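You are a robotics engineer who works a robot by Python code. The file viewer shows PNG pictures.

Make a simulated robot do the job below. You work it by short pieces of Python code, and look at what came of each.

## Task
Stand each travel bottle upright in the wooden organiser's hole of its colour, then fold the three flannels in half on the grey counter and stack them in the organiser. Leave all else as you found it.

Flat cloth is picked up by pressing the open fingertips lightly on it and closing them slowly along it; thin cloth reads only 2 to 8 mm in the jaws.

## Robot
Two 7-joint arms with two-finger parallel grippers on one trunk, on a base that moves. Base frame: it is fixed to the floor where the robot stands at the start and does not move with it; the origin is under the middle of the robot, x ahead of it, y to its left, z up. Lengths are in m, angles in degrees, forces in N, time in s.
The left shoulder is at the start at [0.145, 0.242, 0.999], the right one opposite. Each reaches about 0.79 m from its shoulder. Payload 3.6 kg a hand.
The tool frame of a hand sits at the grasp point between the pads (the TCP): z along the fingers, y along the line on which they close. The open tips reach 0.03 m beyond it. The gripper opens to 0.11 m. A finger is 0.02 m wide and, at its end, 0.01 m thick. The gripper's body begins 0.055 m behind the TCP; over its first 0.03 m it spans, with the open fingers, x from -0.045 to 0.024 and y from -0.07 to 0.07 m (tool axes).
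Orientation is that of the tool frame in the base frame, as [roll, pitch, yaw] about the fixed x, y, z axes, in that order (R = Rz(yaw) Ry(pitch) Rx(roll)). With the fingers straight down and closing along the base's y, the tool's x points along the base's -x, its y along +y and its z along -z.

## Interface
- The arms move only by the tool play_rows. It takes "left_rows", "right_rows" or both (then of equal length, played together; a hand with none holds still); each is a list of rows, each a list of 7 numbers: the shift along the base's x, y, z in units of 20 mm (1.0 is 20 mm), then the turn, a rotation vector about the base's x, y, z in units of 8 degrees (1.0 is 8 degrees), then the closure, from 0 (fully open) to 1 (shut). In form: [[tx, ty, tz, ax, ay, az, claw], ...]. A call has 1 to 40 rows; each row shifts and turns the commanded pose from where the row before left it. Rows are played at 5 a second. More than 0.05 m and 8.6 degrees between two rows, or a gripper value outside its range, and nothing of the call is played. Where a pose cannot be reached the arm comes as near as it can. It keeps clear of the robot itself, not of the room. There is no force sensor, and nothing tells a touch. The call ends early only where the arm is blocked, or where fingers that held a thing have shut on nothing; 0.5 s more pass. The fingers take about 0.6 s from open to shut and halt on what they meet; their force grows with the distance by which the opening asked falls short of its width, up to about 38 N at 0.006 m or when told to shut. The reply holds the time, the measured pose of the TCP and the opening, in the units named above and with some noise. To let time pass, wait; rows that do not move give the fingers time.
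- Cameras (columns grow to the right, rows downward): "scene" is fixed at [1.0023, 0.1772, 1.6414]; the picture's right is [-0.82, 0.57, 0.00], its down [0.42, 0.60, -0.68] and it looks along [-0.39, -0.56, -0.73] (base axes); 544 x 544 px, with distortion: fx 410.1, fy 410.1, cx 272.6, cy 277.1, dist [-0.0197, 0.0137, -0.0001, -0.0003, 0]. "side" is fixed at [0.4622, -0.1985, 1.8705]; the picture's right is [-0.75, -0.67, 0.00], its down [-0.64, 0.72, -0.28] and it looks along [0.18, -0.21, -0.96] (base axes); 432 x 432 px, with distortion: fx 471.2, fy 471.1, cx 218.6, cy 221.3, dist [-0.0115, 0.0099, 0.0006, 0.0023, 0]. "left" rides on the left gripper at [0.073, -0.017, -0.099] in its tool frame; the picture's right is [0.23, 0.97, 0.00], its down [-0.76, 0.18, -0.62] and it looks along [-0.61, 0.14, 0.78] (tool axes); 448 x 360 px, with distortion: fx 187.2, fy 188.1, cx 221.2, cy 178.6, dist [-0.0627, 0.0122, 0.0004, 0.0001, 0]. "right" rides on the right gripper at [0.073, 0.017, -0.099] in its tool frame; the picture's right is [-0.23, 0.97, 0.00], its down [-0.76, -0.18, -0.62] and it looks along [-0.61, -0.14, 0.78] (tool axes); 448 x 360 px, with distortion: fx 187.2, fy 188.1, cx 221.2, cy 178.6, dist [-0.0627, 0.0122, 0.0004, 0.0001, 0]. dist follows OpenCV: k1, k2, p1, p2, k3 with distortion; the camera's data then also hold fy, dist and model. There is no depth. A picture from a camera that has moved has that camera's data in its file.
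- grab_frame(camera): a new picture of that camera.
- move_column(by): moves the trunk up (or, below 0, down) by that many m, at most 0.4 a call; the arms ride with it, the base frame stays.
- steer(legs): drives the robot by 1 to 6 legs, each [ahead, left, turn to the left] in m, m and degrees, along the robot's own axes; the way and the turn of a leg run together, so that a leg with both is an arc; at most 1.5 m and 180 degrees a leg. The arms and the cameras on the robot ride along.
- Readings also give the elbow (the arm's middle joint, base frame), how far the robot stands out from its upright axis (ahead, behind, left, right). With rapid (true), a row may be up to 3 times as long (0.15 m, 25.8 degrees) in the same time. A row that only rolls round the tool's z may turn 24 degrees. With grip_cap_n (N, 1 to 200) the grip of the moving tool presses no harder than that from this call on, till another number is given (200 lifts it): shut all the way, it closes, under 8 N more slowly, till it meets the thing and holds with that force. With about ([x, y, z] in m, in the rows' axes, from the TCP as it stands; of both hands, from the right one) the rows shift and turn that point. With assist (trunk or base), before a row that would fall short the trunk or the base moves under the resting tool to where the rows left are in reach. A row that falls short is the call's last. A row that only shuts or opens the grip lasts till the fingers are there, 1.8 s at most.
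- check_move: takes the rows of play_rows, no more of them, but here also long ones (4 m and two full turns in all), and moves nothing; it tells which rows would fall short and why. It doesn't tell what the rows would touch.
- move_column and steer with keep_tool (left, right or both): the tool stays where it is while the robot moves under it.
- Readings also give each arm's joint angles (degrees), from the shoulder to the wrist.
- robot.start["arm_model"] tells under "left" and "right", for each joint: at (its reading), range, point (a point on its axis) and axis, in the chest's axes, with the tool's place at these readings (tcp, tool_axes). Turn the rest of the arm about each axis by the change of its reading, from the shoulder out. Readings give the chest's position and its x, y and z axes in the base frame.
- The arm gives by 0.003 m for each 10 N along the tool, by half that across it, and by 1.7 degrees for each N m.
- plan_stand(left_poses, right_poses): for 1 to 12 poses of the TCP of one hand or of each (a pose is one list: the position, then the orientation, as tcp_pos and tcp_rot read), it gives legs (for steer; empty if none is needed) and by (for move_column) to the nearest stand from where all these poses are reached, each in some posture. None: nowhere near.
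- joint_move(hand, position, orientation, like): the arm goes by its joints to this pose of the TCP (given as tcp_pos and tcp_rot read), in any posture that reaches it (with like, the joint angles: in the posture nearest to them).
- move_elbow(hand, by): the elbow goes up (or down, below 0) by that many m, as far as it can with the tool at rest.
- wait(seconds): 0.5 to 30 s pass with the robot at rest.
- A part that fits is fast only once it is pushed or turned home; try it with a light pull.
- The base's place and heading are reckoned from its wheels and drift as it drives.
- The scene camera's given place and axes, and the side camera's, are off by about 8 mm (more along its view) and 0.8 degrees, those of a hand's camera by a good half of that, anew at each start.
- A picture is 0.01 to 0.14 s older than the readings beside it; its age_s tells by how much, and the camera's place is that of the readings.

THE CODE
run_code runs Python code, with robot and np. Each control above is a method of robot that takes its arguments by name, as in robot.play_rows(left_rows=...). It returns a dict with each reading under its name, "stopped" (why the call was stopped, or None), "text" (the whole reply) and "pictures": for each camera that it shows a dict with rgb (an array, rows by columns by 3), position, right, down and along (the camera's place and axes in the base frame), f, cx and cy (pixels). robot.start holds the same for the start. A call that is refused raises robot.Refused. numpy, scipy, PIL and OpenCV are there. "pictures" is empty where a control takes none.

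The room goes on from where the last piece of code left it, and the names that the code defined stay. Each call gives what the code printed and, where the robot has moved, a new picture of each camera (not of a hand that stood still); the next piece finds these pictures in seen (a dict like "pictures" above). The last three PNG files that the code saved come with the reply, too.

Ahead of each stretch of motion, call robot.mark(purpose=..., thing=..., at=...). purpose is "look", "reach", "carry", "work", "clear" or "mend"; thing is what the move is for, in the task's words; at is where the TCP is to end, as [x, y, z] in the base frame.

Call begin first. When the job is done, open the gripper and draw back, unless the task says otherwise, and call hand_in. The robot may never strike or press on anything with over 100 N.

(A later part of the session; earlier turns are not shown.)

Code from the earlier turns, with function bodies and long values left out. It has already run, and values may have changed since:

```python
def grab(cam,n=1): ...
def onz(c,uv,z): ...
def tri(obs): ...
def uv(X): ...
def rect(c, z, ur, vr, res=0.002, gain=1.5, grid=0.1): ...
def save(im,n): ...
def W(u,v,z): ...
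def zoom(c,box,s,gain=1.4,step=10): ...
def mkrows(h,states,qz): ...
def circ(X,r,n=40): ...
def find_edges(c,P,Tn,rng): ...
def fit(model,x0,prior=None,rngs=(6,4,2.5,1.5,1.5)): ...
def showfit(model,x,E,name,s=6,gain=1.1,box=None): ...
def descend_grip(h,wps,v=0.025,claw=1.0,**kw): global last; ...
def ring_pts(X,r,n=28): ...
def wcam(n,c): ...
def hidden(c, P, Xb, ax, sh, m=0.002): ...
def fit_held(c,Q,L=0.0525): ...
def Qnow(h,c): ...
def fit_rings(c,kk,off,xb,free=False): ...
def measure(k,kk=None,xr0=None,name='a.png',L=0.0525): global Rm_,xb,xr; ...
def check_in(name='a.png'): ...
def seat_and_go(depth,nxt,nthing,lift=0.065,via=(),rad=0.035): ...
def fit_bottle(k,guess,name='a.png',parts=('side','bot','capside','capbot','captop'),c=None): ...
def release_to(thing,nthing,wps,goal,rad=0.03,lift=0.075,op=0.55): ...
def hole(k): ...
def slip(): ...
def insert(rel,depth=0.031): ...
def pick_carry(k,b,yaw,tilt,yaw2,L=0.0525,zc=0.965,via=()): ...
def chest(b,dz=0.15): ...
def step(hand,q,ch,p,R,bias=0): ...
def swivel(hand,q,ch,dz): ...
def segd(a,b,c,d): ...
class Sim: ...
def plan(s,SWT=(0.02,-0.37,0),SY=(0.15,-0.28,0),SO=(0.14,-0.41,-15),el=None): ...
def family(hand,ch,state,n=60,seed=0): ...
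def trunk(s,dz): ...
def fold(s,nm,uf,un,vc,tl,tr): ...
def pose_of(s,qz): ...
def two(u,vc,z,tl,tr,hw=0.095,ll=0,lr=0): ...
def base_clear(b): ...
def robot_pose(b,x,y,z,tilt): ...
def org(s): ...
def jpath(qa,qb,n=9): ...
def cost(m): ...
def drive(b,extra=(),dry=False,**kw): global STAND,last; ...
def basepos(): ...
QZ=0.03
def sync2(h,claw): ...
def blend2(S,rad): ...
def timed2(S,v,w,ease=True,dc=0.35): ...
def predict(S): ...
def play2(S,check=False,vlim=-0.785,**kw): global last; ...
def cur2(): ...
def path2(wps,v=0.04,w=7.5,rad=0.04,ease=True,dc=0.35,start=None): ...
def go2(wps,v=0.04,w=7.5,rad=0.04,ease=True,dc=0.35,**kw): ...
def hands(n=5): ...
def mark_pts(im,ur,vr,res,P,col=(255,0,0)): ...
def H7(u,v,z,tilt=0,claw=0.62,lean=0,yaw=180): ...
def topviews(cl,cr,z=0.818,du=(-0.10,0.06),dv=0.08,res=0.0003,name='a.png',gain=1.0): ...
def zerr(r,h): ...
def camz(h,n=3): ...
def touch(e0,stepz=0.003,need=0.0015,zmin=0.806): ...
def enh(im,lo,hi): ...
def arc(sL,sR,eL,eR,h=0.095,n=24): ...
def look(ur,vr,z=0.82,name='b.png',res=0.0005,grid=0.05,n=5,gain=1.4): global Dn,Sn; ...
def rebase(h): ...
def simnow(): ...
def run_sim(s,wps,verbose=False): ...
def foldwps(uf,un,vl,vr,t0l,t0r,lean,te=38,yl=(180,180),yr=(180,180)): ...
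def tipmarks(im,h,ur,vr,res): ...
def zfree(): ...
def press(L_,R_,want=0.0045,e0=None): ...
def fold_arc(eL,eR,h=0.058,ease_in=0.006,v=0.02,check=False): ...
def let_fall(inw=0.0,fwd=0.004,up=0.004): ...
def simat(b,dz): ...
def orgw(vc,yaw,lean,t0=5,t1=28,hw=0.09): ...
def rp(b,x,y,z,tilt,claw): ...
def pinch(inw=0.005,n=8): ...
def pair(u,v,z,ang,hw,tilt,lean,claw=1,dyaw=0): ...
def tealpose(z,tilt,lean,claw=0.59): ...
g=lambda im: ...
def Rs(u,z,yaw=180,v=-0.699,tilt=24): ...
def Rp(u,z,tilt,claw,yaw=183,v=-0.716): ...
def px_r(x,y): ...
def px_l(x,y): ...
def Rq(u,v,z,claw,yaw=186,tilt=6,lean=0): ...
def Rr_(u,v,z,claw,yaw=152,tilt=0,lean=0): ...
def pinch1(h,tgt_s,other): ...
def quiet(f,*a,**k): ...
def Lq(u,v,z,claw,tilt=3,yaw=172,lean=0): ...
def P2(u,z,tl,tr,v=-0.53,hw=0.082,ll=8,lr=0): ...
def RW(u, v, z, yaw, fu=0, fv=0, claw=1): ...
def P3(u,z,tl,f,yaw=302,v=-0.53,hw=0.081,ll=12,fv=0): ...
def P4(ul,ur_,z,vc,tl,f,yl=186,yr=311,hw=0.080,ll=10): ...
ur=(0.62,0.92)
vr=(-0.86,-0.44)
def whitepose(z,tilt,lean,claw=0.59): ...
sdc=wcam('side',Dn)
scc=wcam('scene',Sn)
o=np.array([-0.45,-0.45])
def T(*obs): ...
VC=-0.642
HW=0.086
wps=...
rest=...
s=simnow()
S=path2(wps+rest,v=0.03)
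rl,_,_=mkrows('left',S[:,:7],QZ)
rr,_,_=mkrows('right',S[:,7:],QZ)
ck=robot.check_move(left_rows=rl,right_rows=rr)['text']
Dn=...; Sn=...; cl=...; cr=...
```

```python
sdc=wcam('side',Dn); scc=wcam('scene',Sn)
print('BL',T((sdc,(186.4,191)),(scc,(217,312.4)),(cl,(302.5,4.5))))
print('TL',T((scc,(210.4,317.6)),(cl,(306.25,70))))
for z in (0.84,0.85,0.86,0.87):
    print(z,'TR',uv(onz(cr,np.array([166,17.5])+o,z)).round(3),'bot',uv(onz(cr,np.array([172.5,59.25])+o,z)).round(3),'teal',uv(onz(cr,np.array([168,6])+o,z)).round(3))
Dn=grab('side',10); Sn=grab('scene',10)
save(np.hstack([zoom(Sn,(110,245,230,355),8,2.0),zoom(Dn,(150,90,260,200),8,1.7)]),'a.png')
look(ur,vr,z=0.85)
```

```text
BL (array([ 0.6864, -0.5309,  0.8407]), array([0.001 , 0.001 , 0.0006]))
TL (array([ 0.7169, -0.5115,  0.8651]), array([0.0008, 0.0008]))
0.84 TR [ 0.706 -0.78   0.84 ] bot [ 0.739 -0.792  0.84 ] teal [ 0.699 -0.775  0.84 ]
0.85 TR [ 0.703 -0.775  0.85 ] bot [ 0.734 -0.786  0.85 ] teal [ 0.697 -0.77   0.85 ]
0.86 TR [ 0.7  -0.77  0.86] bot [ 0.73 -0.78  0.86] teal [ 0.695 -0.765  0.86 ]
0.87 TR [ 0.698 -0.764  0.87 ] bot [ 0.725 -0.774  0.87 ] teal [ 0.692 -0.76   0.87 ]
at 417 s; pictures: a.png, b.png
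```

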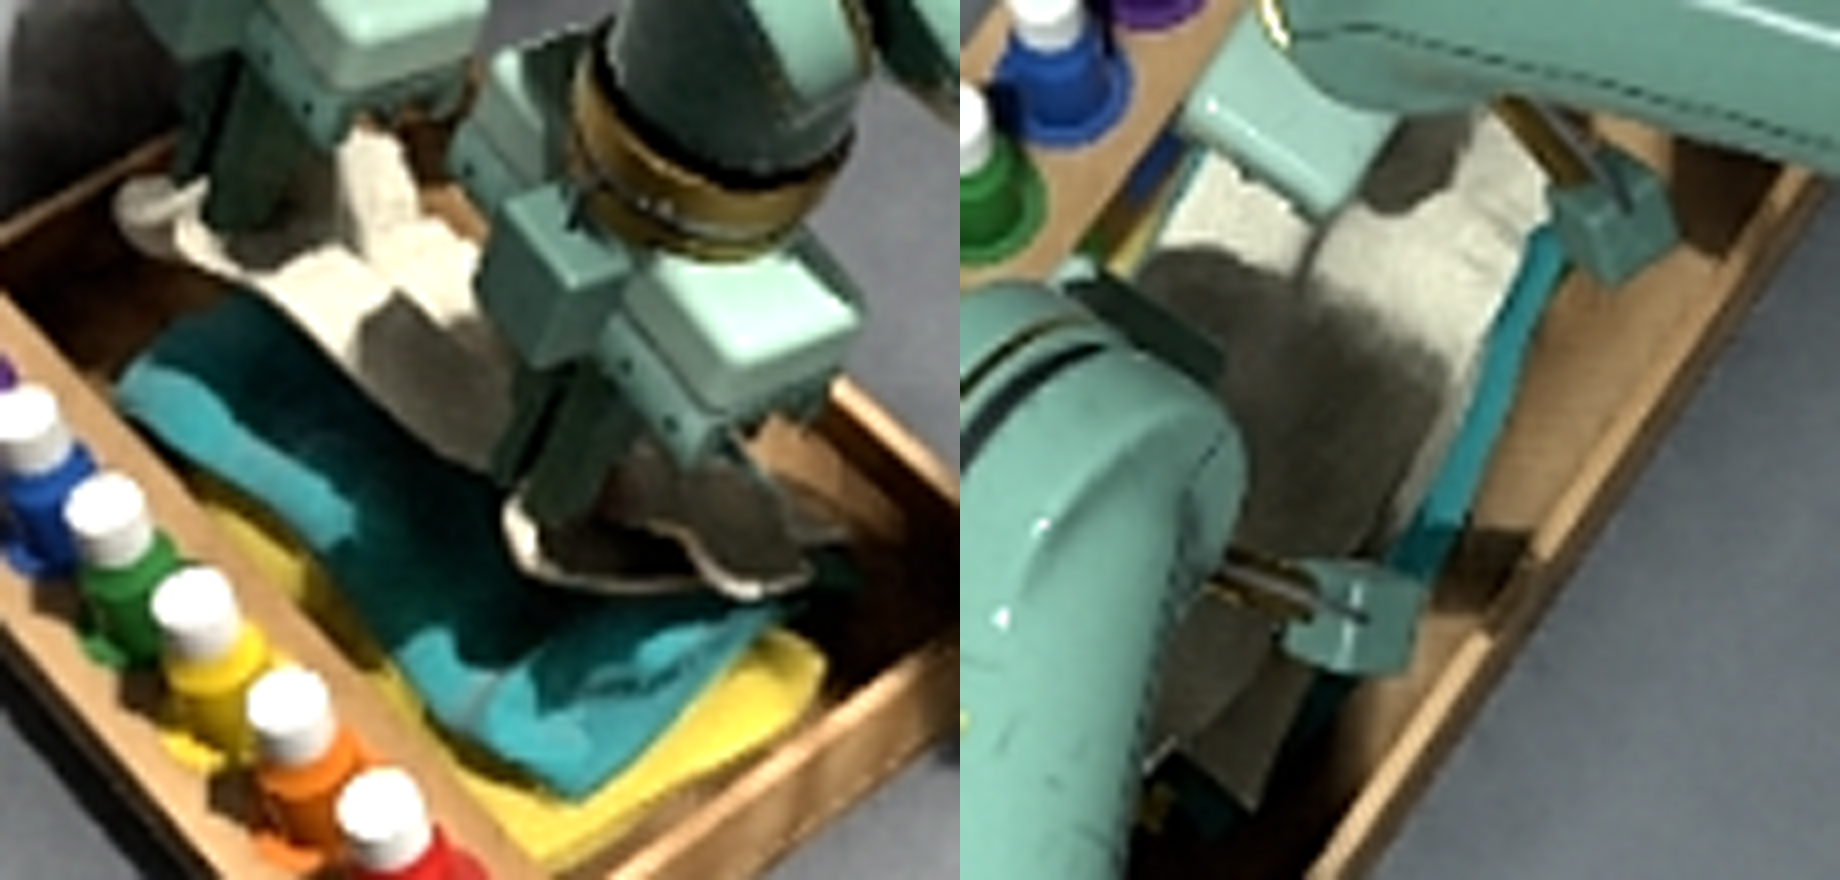

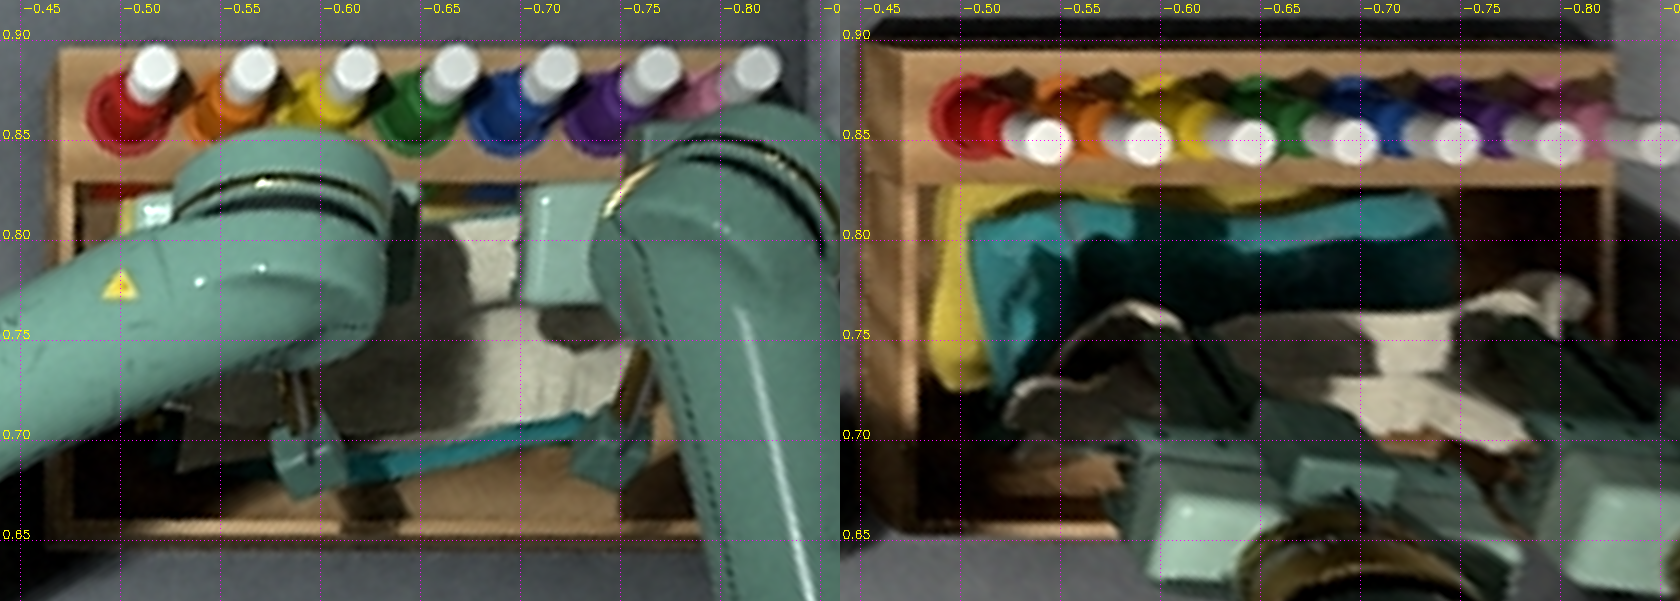

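```python
wps=[pair(0.778,VC,0.885,2.5,HW,24,14,dyaw=-4)]
print(wps)
r=go2(wps,v=0.012,rad=0.02)
Dn=grab('side',8); Sn=grab('scene',8); cl,cr=hands(3)
save(np.hstack([zoom(Sn,(110,245,230,355),8,2.0),zoom(Dn,(150,90,260,200),8,1.7)]),'a.png')
save(np.vstack([zoom(cl,(64,0,384,180),4,1.3),zoom(cr,(128,0,448,180),4,1.1)]),'c.png')
```

```text
[(array([  0.77424873,  -0.55608185,   0.885     , 178.5       ,  24.        ,   1.        ,  14.        ]), array([  0.78175127,  -0.72791815,   0.885     , 178.5       ,  24.        ,   1.        ,  14.        ]))]
left state [  0.7742  -0.5561   0.885  178.5     24.       1.      14.    ] err mm [ 0.5  0.1 -0.8] deg [-0.2  0.2 -0.3] open 0.0037 elbow [ 0.55 -0.25  1.07] q [ 96.  -4. -79.  48.  84. -85.  95.]
right state [  0.7818  -0.7279   0.885  178.5     24.       1.      14.    ] err mm [0.5 0.3 0.2] deg [0.1 0.2 0.1] open 0.0052 elbow [ 0.41 -0.72  1.09] q [100.  15. -87.  45.  90. -82.  39.]
t 418.5 stopped None chest z 1.1068
at 419 s; pictures: scene, right, left, side, a.png, c.png
```

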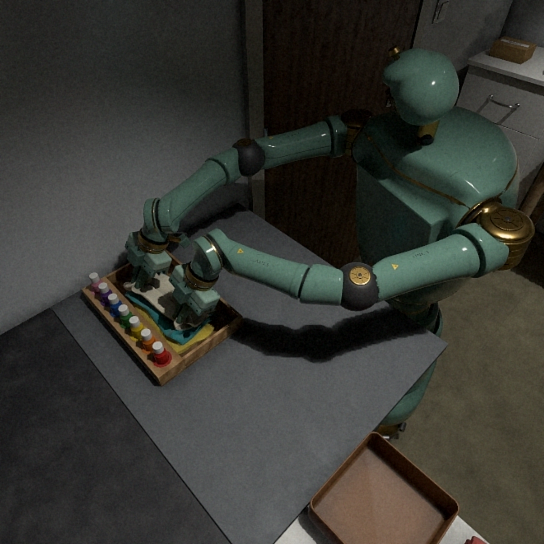

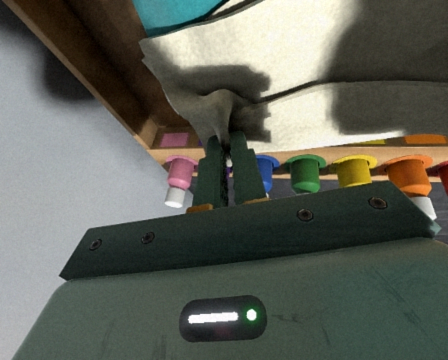

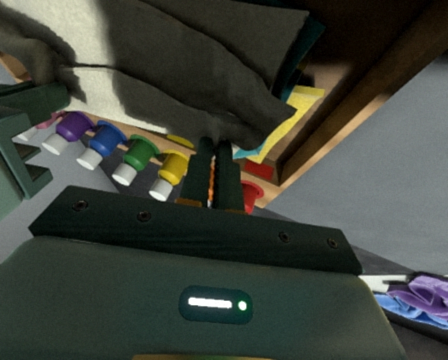

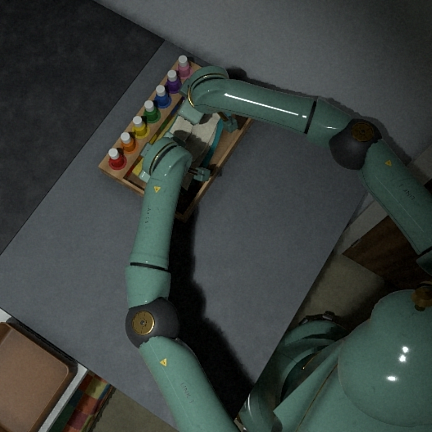

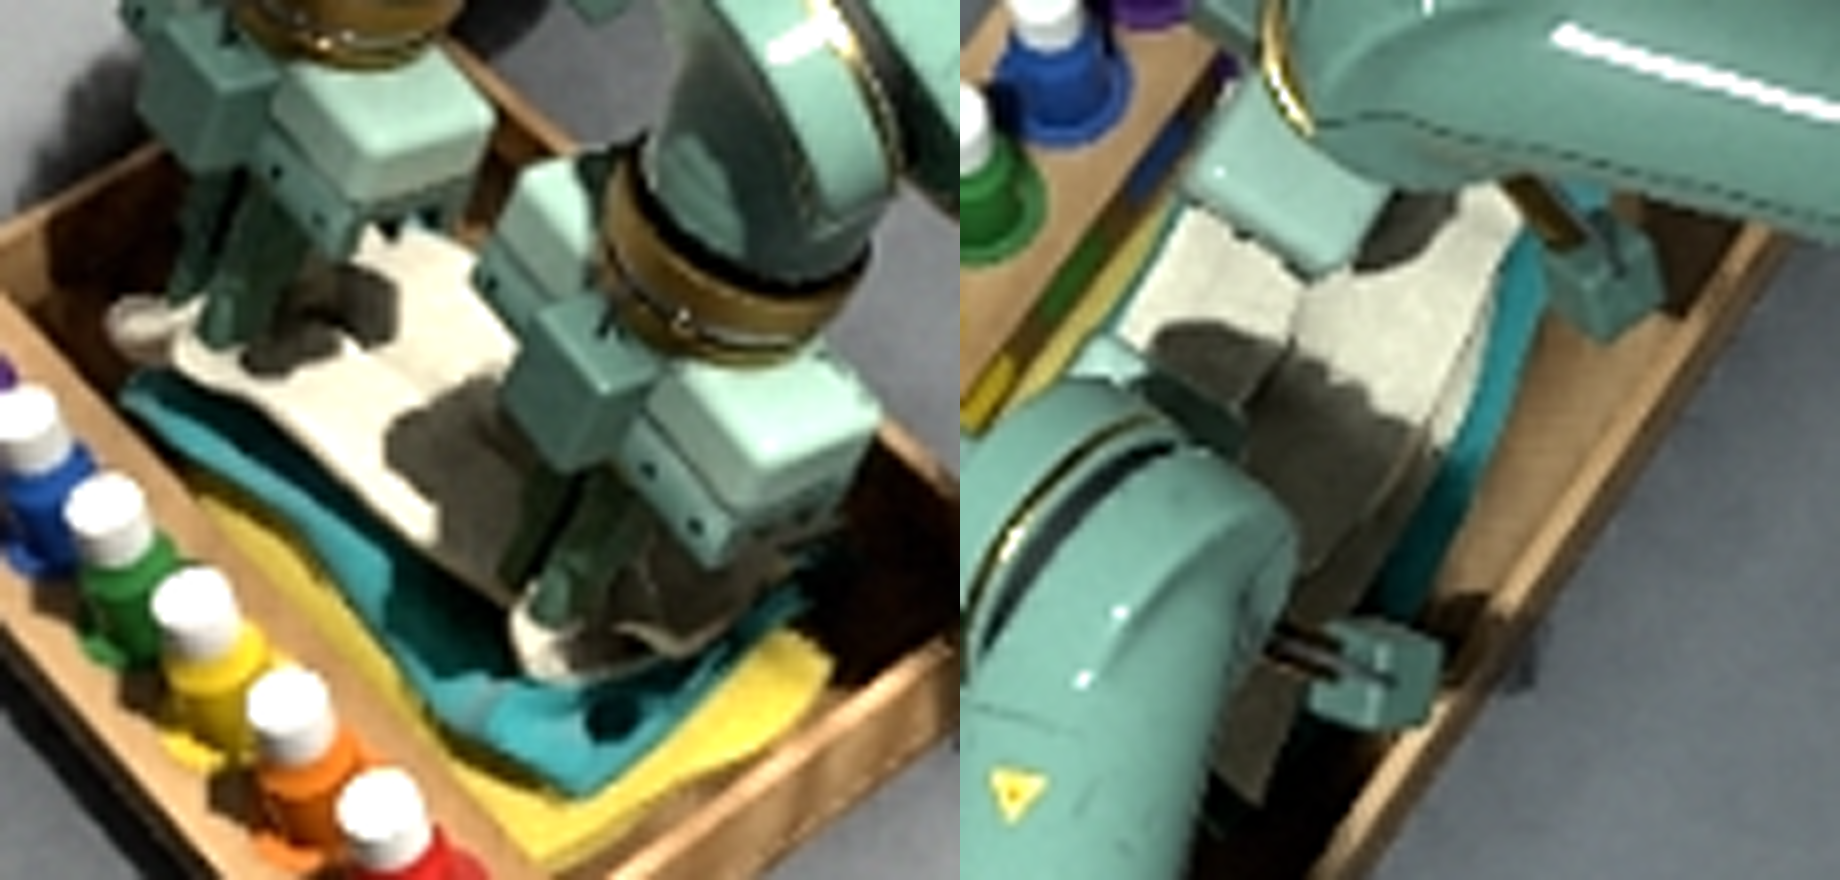

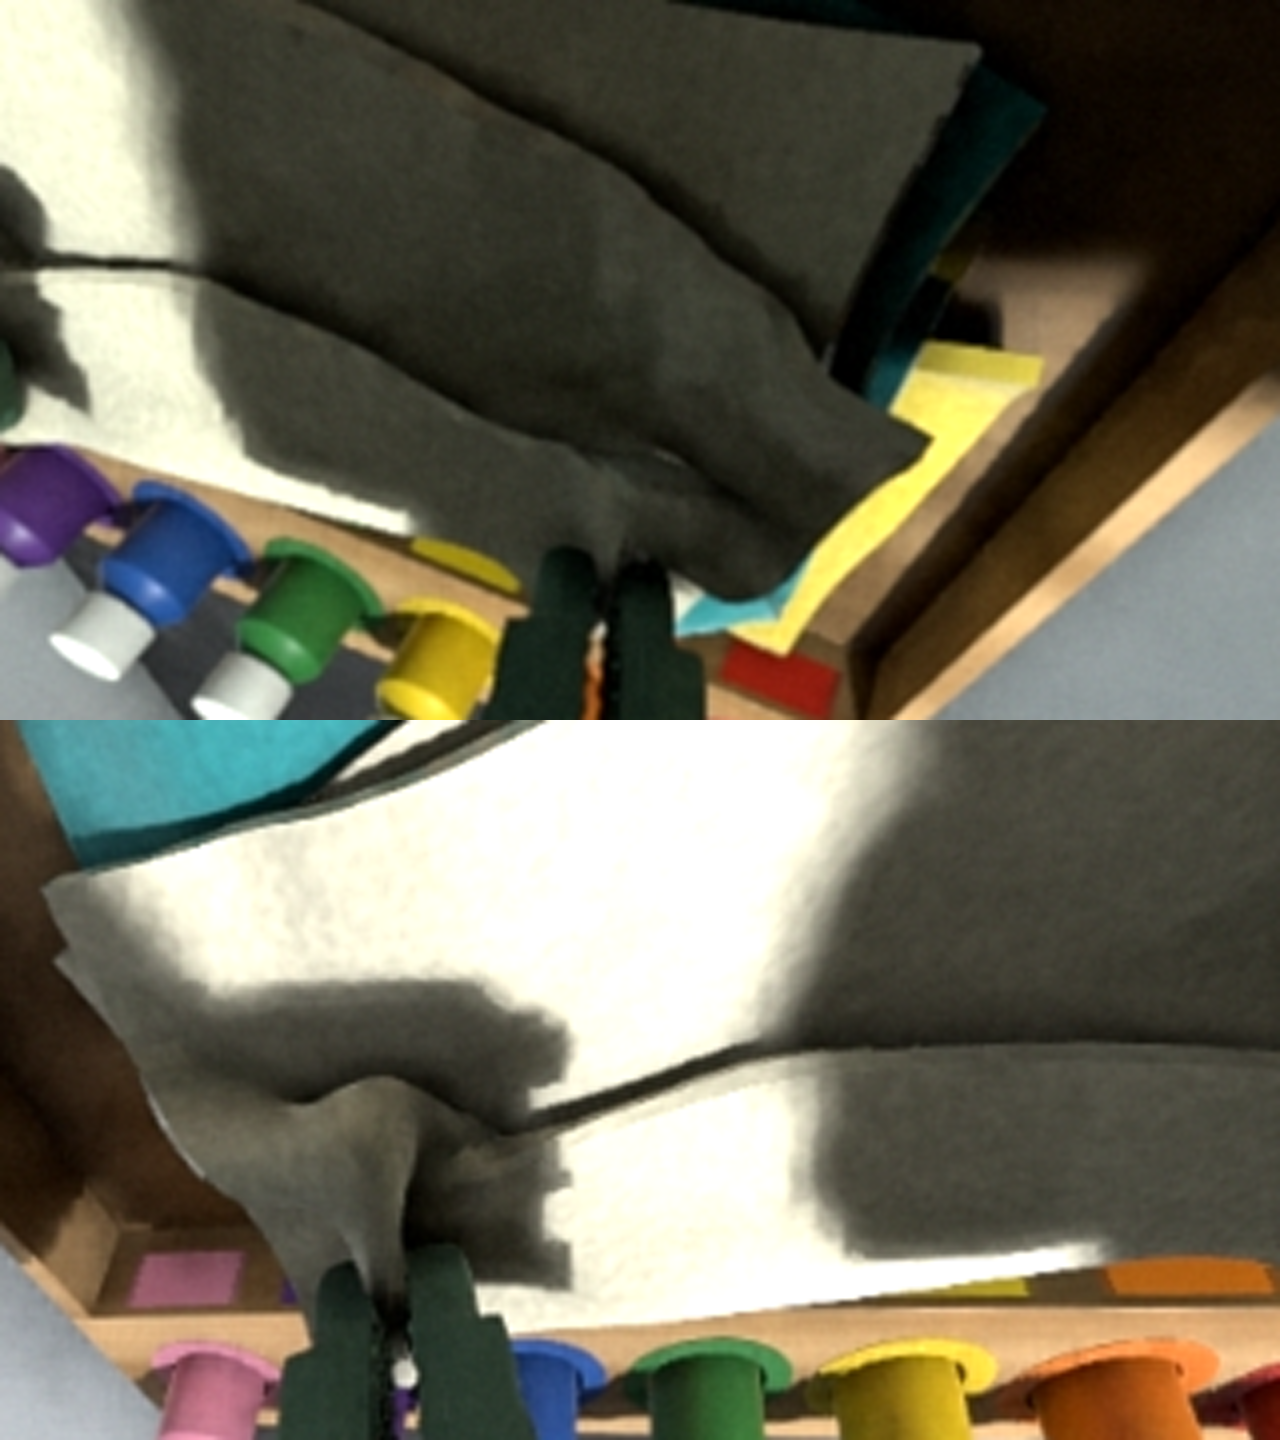

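```python
sdc=wcam('side',Dn); scc=wcam('scene',Sn)
print('BL',T((sdc,(150+(1262-960)/8,90+805/8)),(cl,(308.5,11.5))))
print('TL',T((scc,(110+722/8,245+640/8)),(cl,(297,109.5))))
for z in (0.84,0.85,0.86):
    print(z,'TL',uv(onz(cl,np.array([297,109.5])+o,z)).round(3),'BL',uv(onz(cl,np.array([308.5,11.5])+o,z)).round(3),'TR',uv(onz(cr,np.array([139.25,42.5])+o,z)).round(3),'BR',uv(onz(cr,np.array([142.25,60.5])+o,z)).round(3))
save(np.hstack([rect(cl,0.85,(0.64,0.86),(-0.72,-0.46),0.0004,2.0,0.02),rect(cr,0.85,(0.64,0.86),(-0.83,-0.57),0.0004,1.0,0.02)]),'a.png')
save(zoom(Sn,(160,290,230,350),14,2.2),'b.png')
```

```text
BL (array([ 0.6846, -0.5317,  0.8481]), array([0.0012, 0.0012]))
TL (array([ 0.7407, -0.514 ,  0.8535]), array([0.006, 0.006]))
0.84 TL [ 0.745 -0.507  0.84 ] BL [ 0.688 -0.531  0.84 ] TR [ 0.721 -0.783  0.84 ] BR [ 0.733 -0.789  0.84 ]
0.85 TL [ 0.738 -0.509  0.85 ] BL [ 0.685 -0.532  0.85 ] TR [ 0.717 -0.776  0.85 ] BR [ 0.728 -0.781  0.85 ]
0.86 TL [ 0.731 -0.512  0.86 ] BL [ 0.683 -0.532  0.86 ] TR [ 0.712 -0.769  0.86 ] BR [ 0.723 -0.774  0.86 ]
at 419 s; pictures: a.png, b.png
```

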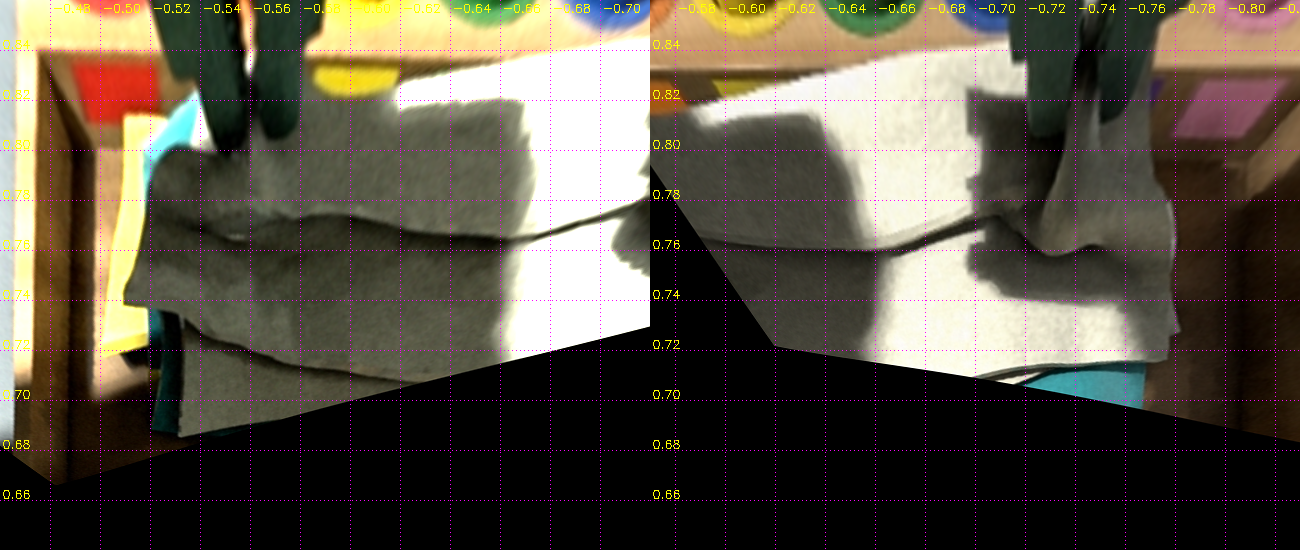

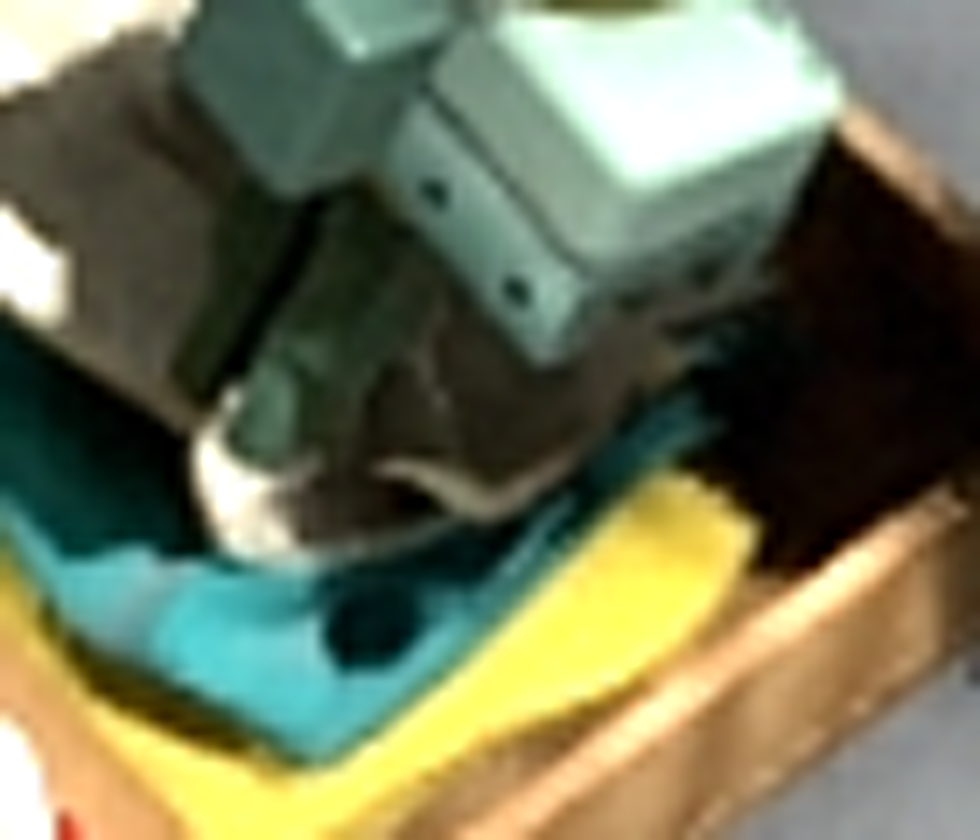

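```python
wps=[(H7(0.768,-0.557,0.925,18,1,14,181),H7(0.776,-0.728,0.905,22,1,14,180)),
     (H7(0.745,-0.560,0.943,8,1,14,186),H7(0.772,-0.728,0.914,19,1,14,182)),
     (H7(0.727,-0.564,0.943,2,1,14,189),H7(0.770,-0.728,0.915,18,1,14,183))]
for a,b in wps: print(np.linalg.norm(a[:3]-b[:3]).round(4))
s=simnow(); print(run_sim(s,wps,True))
robot.mark(purpose="mend",thing="white flannel",at=[float(x) for x in W(0.78,-0.557,0.895)])
r=go2(wps,v=0.014,w=5,rad=0.02)
if r:
    Dn=grab('side',8); Sn=grab('scene',8); cl,cr=hands(3)
    save(np.hstack([zoom(Sn,(120,245,240,355),8,2.0),zoom(Dn,(150,100,260,210),8,1.7)]),'a.png')
    save(np.vstack([zoom(cl,(64,0,384,180),4,1.3),zoom(cr,(128,0,448,180),4,1.1)]),'c.png')
```

```text
0.1724
0.1726
0.1718
          e0.000 vmin -0.72 | el [ 0.55 -0.27  1.09] q [101  -6 -74  42  94 -94  95] | el [ 0.41 -0.72  1.1 ] q [102  15 -86  47  93 -88  40] arms 0.17
          e0.000 vmin -0.72 | el [ 0.53 -0.29  1.11] q [ 104  -12  -69   28  104 -102   94] | el [ 0.41 -0.71  1.1 ] q [103  13 -85  42  97 -92  36] arms 0.17
          e0.000 vmin -0.72 | el [ 0.52 -0.31  1.12] q [ 105  -15  -67   21  109 -106   94] | el [ 0.41 -0.71  1.1 ] q [103  12 -84  41  98 -93  35] arms 0.17
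(np.float64(0.00018844954844091653), np.float64(-0.7224624166772166), np.float64(8.001789411781399), np.float64(1.0793232172897775))
left state [  0.727  -0.564   0.943 189.      2.      1.     14.   ] err mm [-1.5  0.1 -0.2] deg [-0.  -0.1  0.1] open 0.0037 elbow [ 0.5  -0.32  1.13] q [ 107.  -18.  -76.   13.  118. -103.   89.]
right state [  0.77   -0.728   0.915 183.     18.      1.     14.   ] err mm [-0.1  2.   0.7] deg [ 0.3 -0.1 -0.1] open 0.0053 elbow [ 0.41 -0.7   1.1 ] q [103.  12. -84.  40.  98. -93.  34.]
t 420.6 stopped None chest z 1.1059
at 422 s; pictures: scene, right, left, side, a.png, c.png
```

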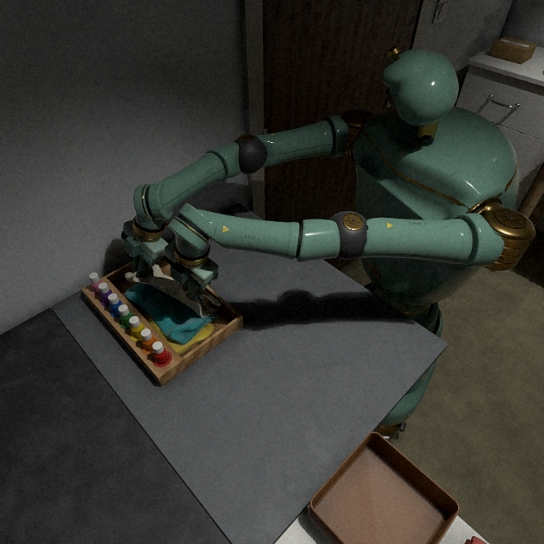

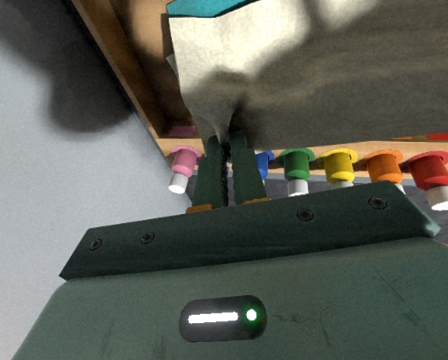

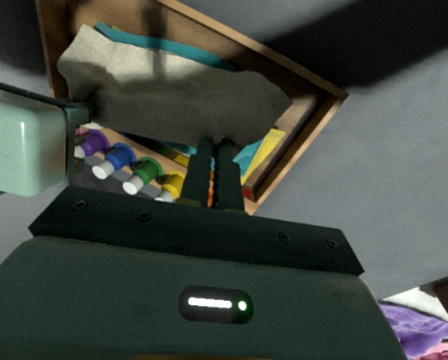

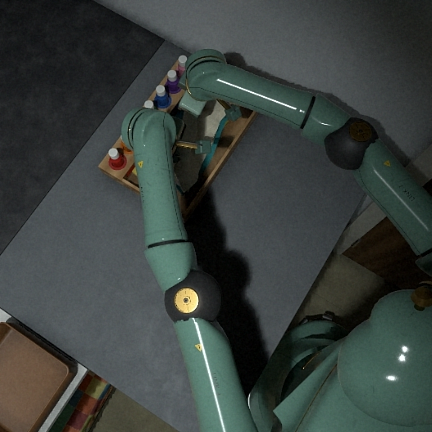

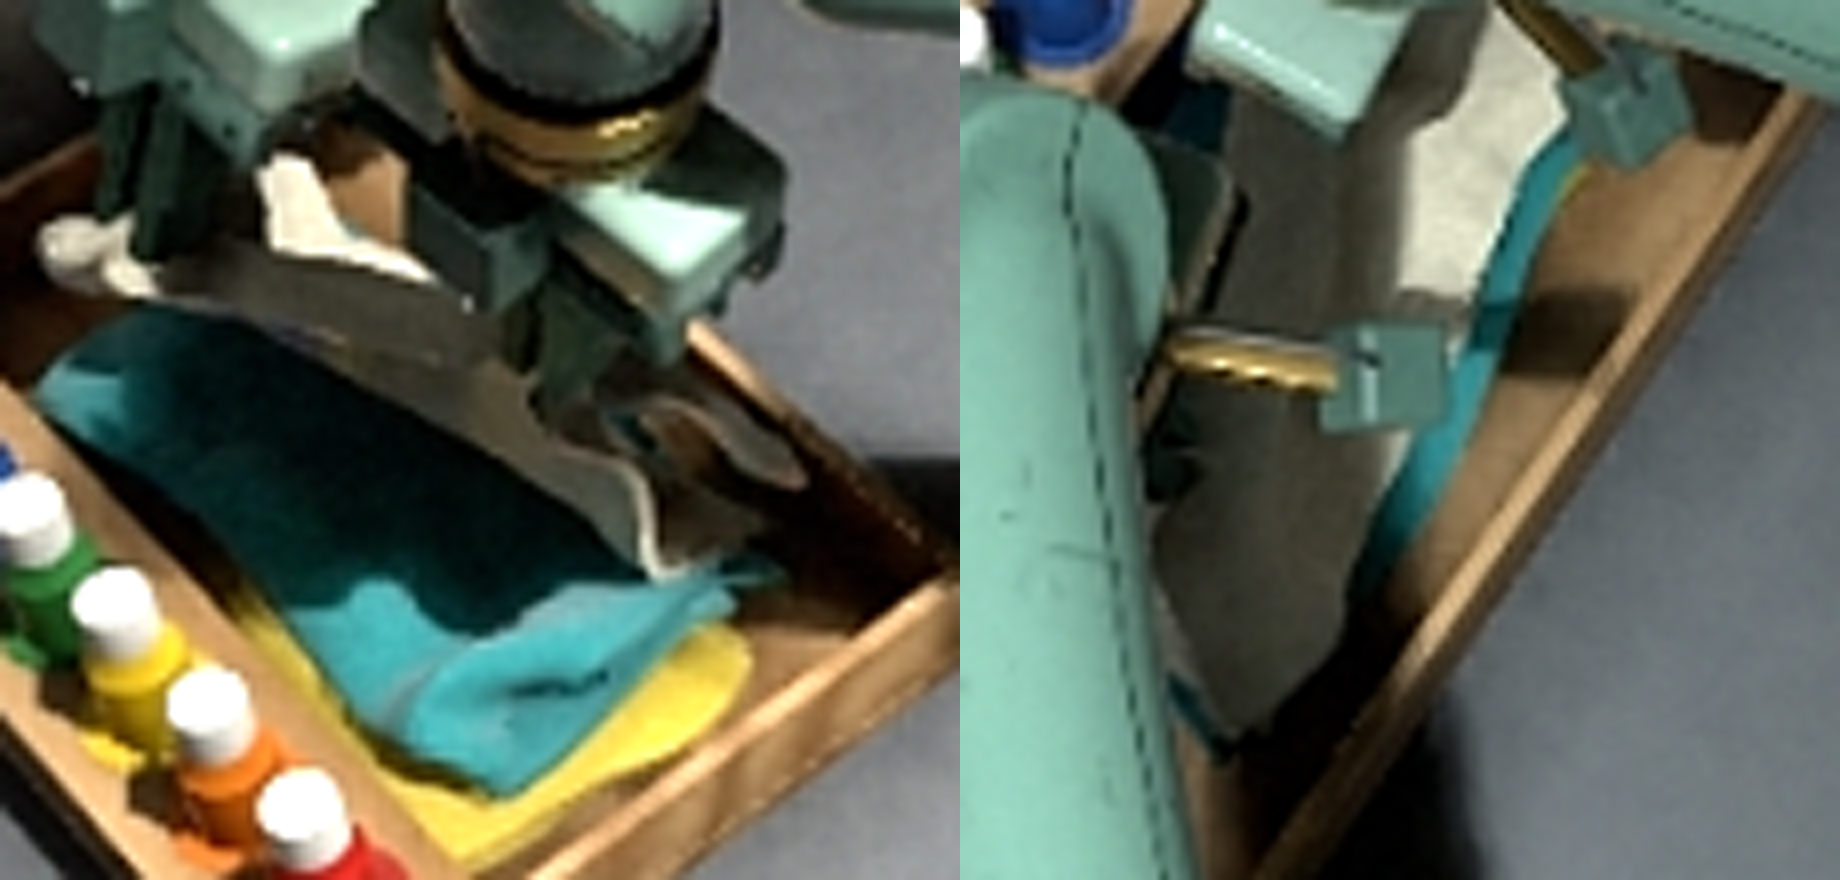

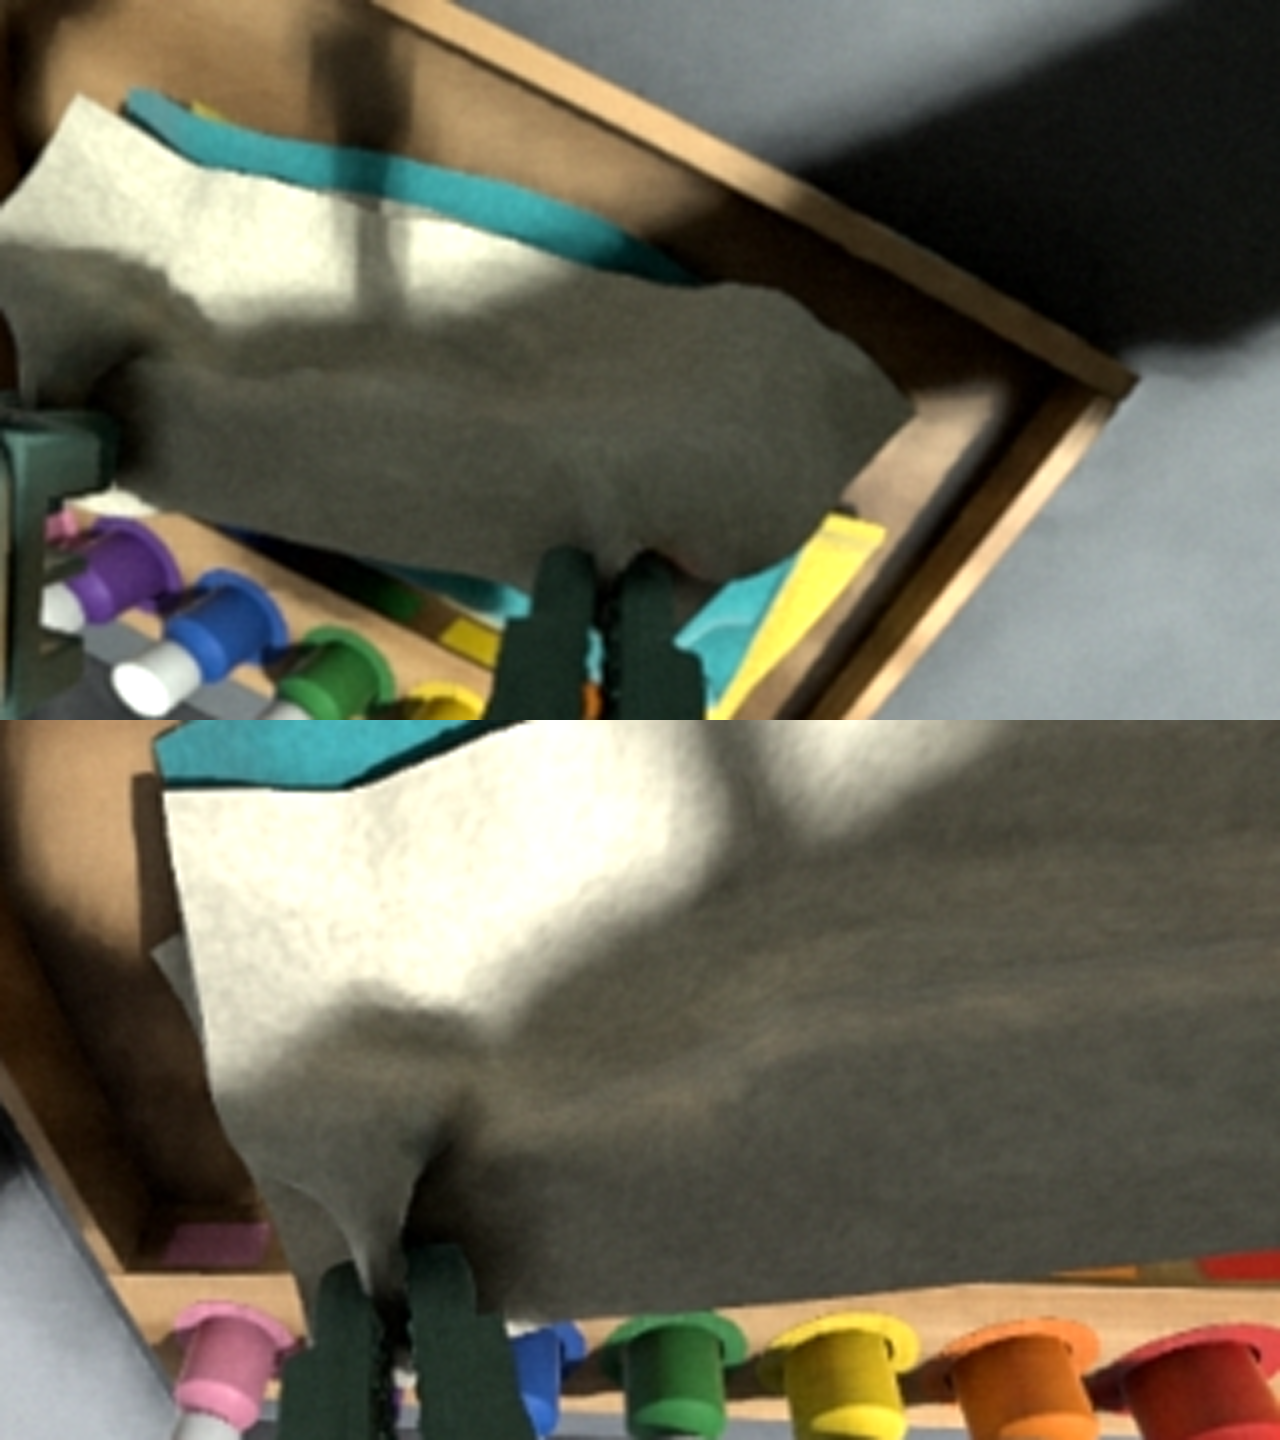

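```python
sdc=wcam('side',Dn); scc=wcam('scene',Sn)
print('TL',T((sdc,(183.5,193.1)),(scc,(220.4,305.9)),(cl,(292.75,102.5))))
print('TL',T((scc,(220.4,305.9)),(cl,(292.75,102.5))))
print('TR',T((cr,(169,18)),(cl,(64+80/4,95/4))))
for z in (0.84,0.85): print('BL',uv(onz(scc,np.array([215.6,310])+o,z)).round(3),'BR',uv(onz(cr,np.array([166.2,57.5])+o,z)).round(3))
save(zoom(Sn,(175,275,245,335),14,2.6),'b.png')
```

```text
TL (array([ 0.681 , -0.5167,  0.873 ]), array([0.0018, 0.001 , 0.0015]))
TL (array([ 0.6803, -0.5177,  0.8726]), array([0.0007, 0.0007]))
TR (array([ 0.7062, -0.7743,  0.8423]), array([0.0006, 0.0006]))
BL [ 0.683 -0.539  0.84 ] BR [ 0.735 -0.79   0.84 ]
BL [ 0.688 -0.532  0.85 ] BR [ 0.73  -0.784  0.85 ]
at 422 s; pictures: b.png
```

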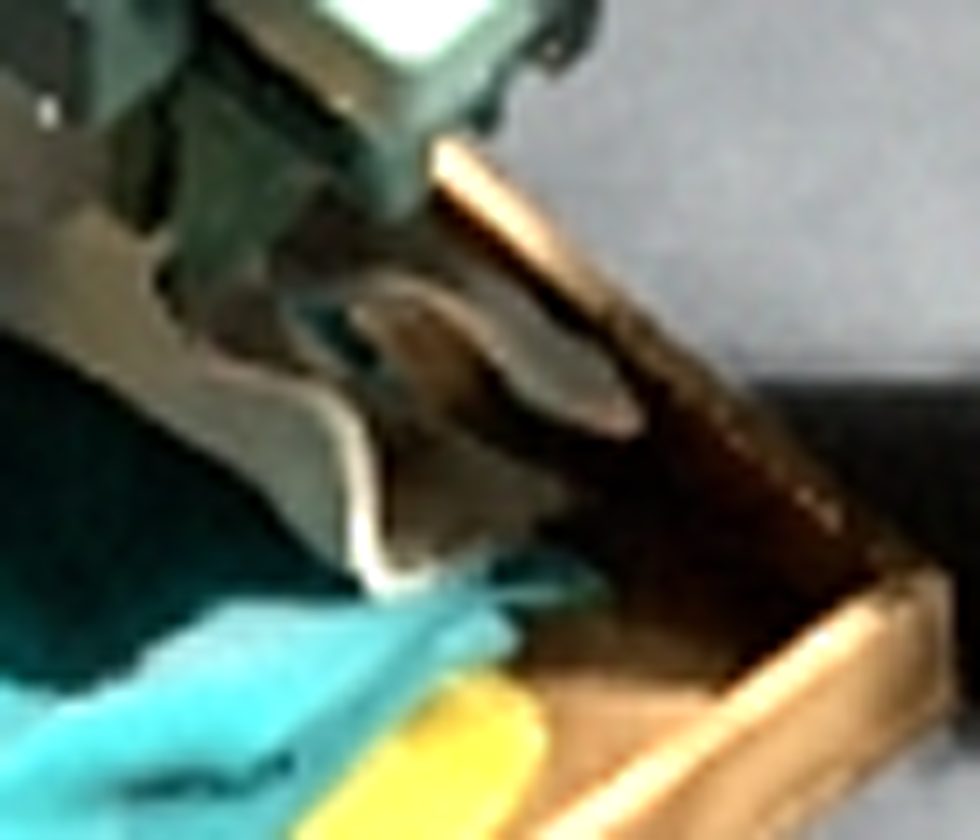

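```python
wps=[(H7(0.729,-0.568,0.912,2,1,14,189),H7(0.771,-0.728,0.905,18,1,14,183)),
     (H7(0.745,-0.564,0.895,10,1,14,187),H7(0.780,-0.728,0.887,21,1,14,182)),
     (H7(0.769,-0.559,0.870,21,1,13,184),H7(0.792,-0.729,0.866,25,1,13,181))]
for a,b in wps: print(np.linalg.norm(a[:3]-b[:3]).round(4))
s=simnow(); print(run_sim(s,wps,True))
robot.mark(purpose="carry",thing="white flannel",at=[float(x) for x in pose_of(wps[-1][0],0.03)[0]])
r=go2(wps,v=0.011,w=4,rad=0.008)
if r:
    Dn=grab('side',8); Sn=grab('scene',8); cl,cr=hands(3)
    save(np.hstack([zoom(Sn,(110,245,230,355),8,2.0),zoom(Dn,(150,90,260,200),8,1.7)]),'a.png')
    save(np.vstack([zoom(cl,(64,0,384,180),4,1.3),zoom(cr,(128,0,448,180),4,1.1)]),'c.png')
    save(np.hstack([rect(cl,0.85,(0.64,0.86),(-0.72,-0.46),0.0004,2.0,0.02),rect(cr,0.85,(0.64,0.86),(-0.83,-0.57),0.0004,1.0,0.02)]),'b.png')
```

```text
0.1656
0.1679
0.1716
          e0.000 vmin -0.71 | el [ 0.51 -0.32  1.11] q [105 -18 -77  13 115 -99  87] | el [ 0.42 -0.71  1.1 ] q [103  12 -84  40  97 -92  35] arms 0.17
          e0.000 vmin -0.71 | el [ 0.53 -0.28  1.1 ] q [102 -10 -82  33 108 -92  95] | el [ 0.41 -0.71  1.09] q [101  13 -85  41  93 -86  35] arms 0.17
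          e0.000 vmin -0.71 | el [ 0.54 -0.27  1.08] q [100  -7 -89  42  95 -82  98] | el [ 0.41 -0.71  1.07] q [ 98  13 -85  42  88 -78  33] arms 0.17
(np.float64(0.00014625023723586962), np.float64(-0.7131278470478685), np.float64(4.908786629380899), np.float64(1.0730007852555248))
NOT PLAYED rows 10 left hand would fall short: row 3 (row 3: the arm is stretched; short by 0.011 m and 0.0 degrees; another posture of the arm reaches the last pose; with assist the robot looks for a place from which the rows are in reach) | model: right elbow v min -0.713, elbow z min 1.073, err 0.000
at 422 s; pictures: scene, side
```

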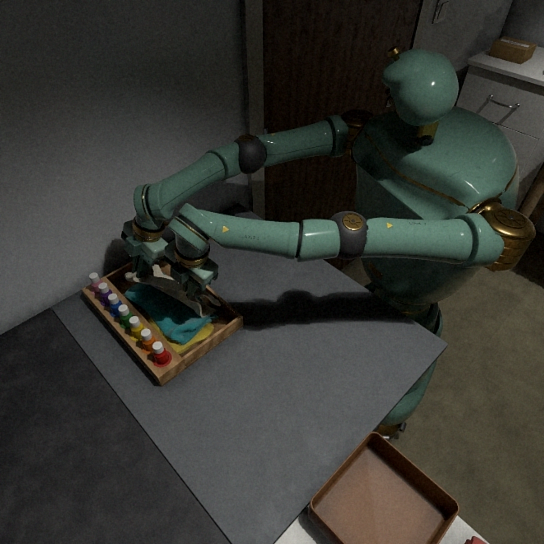

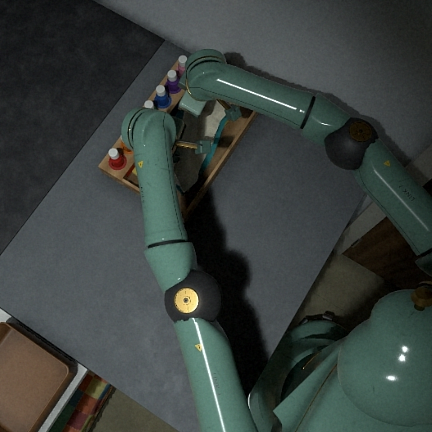

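```python
wps=[(H7(0.725,-0.564,0.912,5,1,17,189),H7(0.771,-0.728,0.905,18,1,15,183)),
     (H7(0.743,-0.562,0.895,12,1,16.5,187),H7(0.780,-0.728,0.887,21,1,15,182)),
     (H7(0.769,-0.559,0.870,22,1,15,184),H7(0.792,-0.729,0.866,25,1,14,181))]
s=simnow(); print(run_sim(s,wps,True))
robot.mark(purpose="carry",thing="white flannel",at=[float(x) for x in pose_of(wps[-1][0],0.03)[0]])
r=go2(wps,v=0.011,w=4,rad=0.008)
if r:
    Dn=grab('side',8); Sn=grab('scene',8); cl,cr=hands(3)
    save(np.hstack([zoom(Sn,(110,245,230,355),8,2.0),zoom(Dn,(150,90,260,200),8,1.7)]),'a.png')
    save(np.vstack([zoom(cl,(64,0,384,180),4,1.3),zoom(cr,(128,0,448,180),4,1.1)]),'c.png')
    save(np.hstack([rect(cl,0.85,(0.64,0.86),(-0.72,-0.46),0.0004,2.0,0.02),rect(cr,0.85,(0.64,0.86),(-0.83,-0.57),0.0004,1.0,0.02)]),'b.png')
```

```text
e0.000 vmin -0.71 | el [ 0.55 -0.26  1.1 ] q [102  -5 -79  41 112 -95 100] | el [ 0.42 -0.71  1.1 ] q [103  12 -85  41  96 -93  35] arms 0.18
          e0.000 vmin -0.71 | el [ 0.55 -0.26  1.09] q [101  -4 -82  44 104 -89 100] | el [ 0.41 -0.71  1.09] q [101  13 -86  42  92 -86  35] arms 0.17
          e0.000 vmin -0.71 | el [ 0.55 -0.26  1.08] q [ 99  -4 -88  46  92 -81 101] | el [ 0.41 -0.71  1.07] q [ 98  13 -86  42  88 -78  34] arms 0.17
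(np.float64(0.000157770937802764), np.float64(-0.7124830432024855), np.float64(17.87842572285819), np.float64(1.0732054500433004))
left state [  0.769  -0.559   0.87  184.     22.      1.     15.   ] err mm [ 0.2 -0.3 -0.8] deg [-0.1  0.1  0. ] open 0.0037 elbow [ 0.54 -0.26  1.08] q [ 99.  -6. -88.  43.  92. -81.  99.]
right state [  0.792  -0.729   0.866 181.     25.      1.     14.   ] err mm [-0.3 -0.   0.9] deg [ 0.   0.1 -0.1] open 0.0052 elbow [ 0.41 -0.71  1.07] q [ 98.  13. -85.  40.  88. -78.  32.]
t 424.4 stopped None chest z 1.1057
at 424 s; pictures: scene, right, left, side, a.png, c.png, b.png
```

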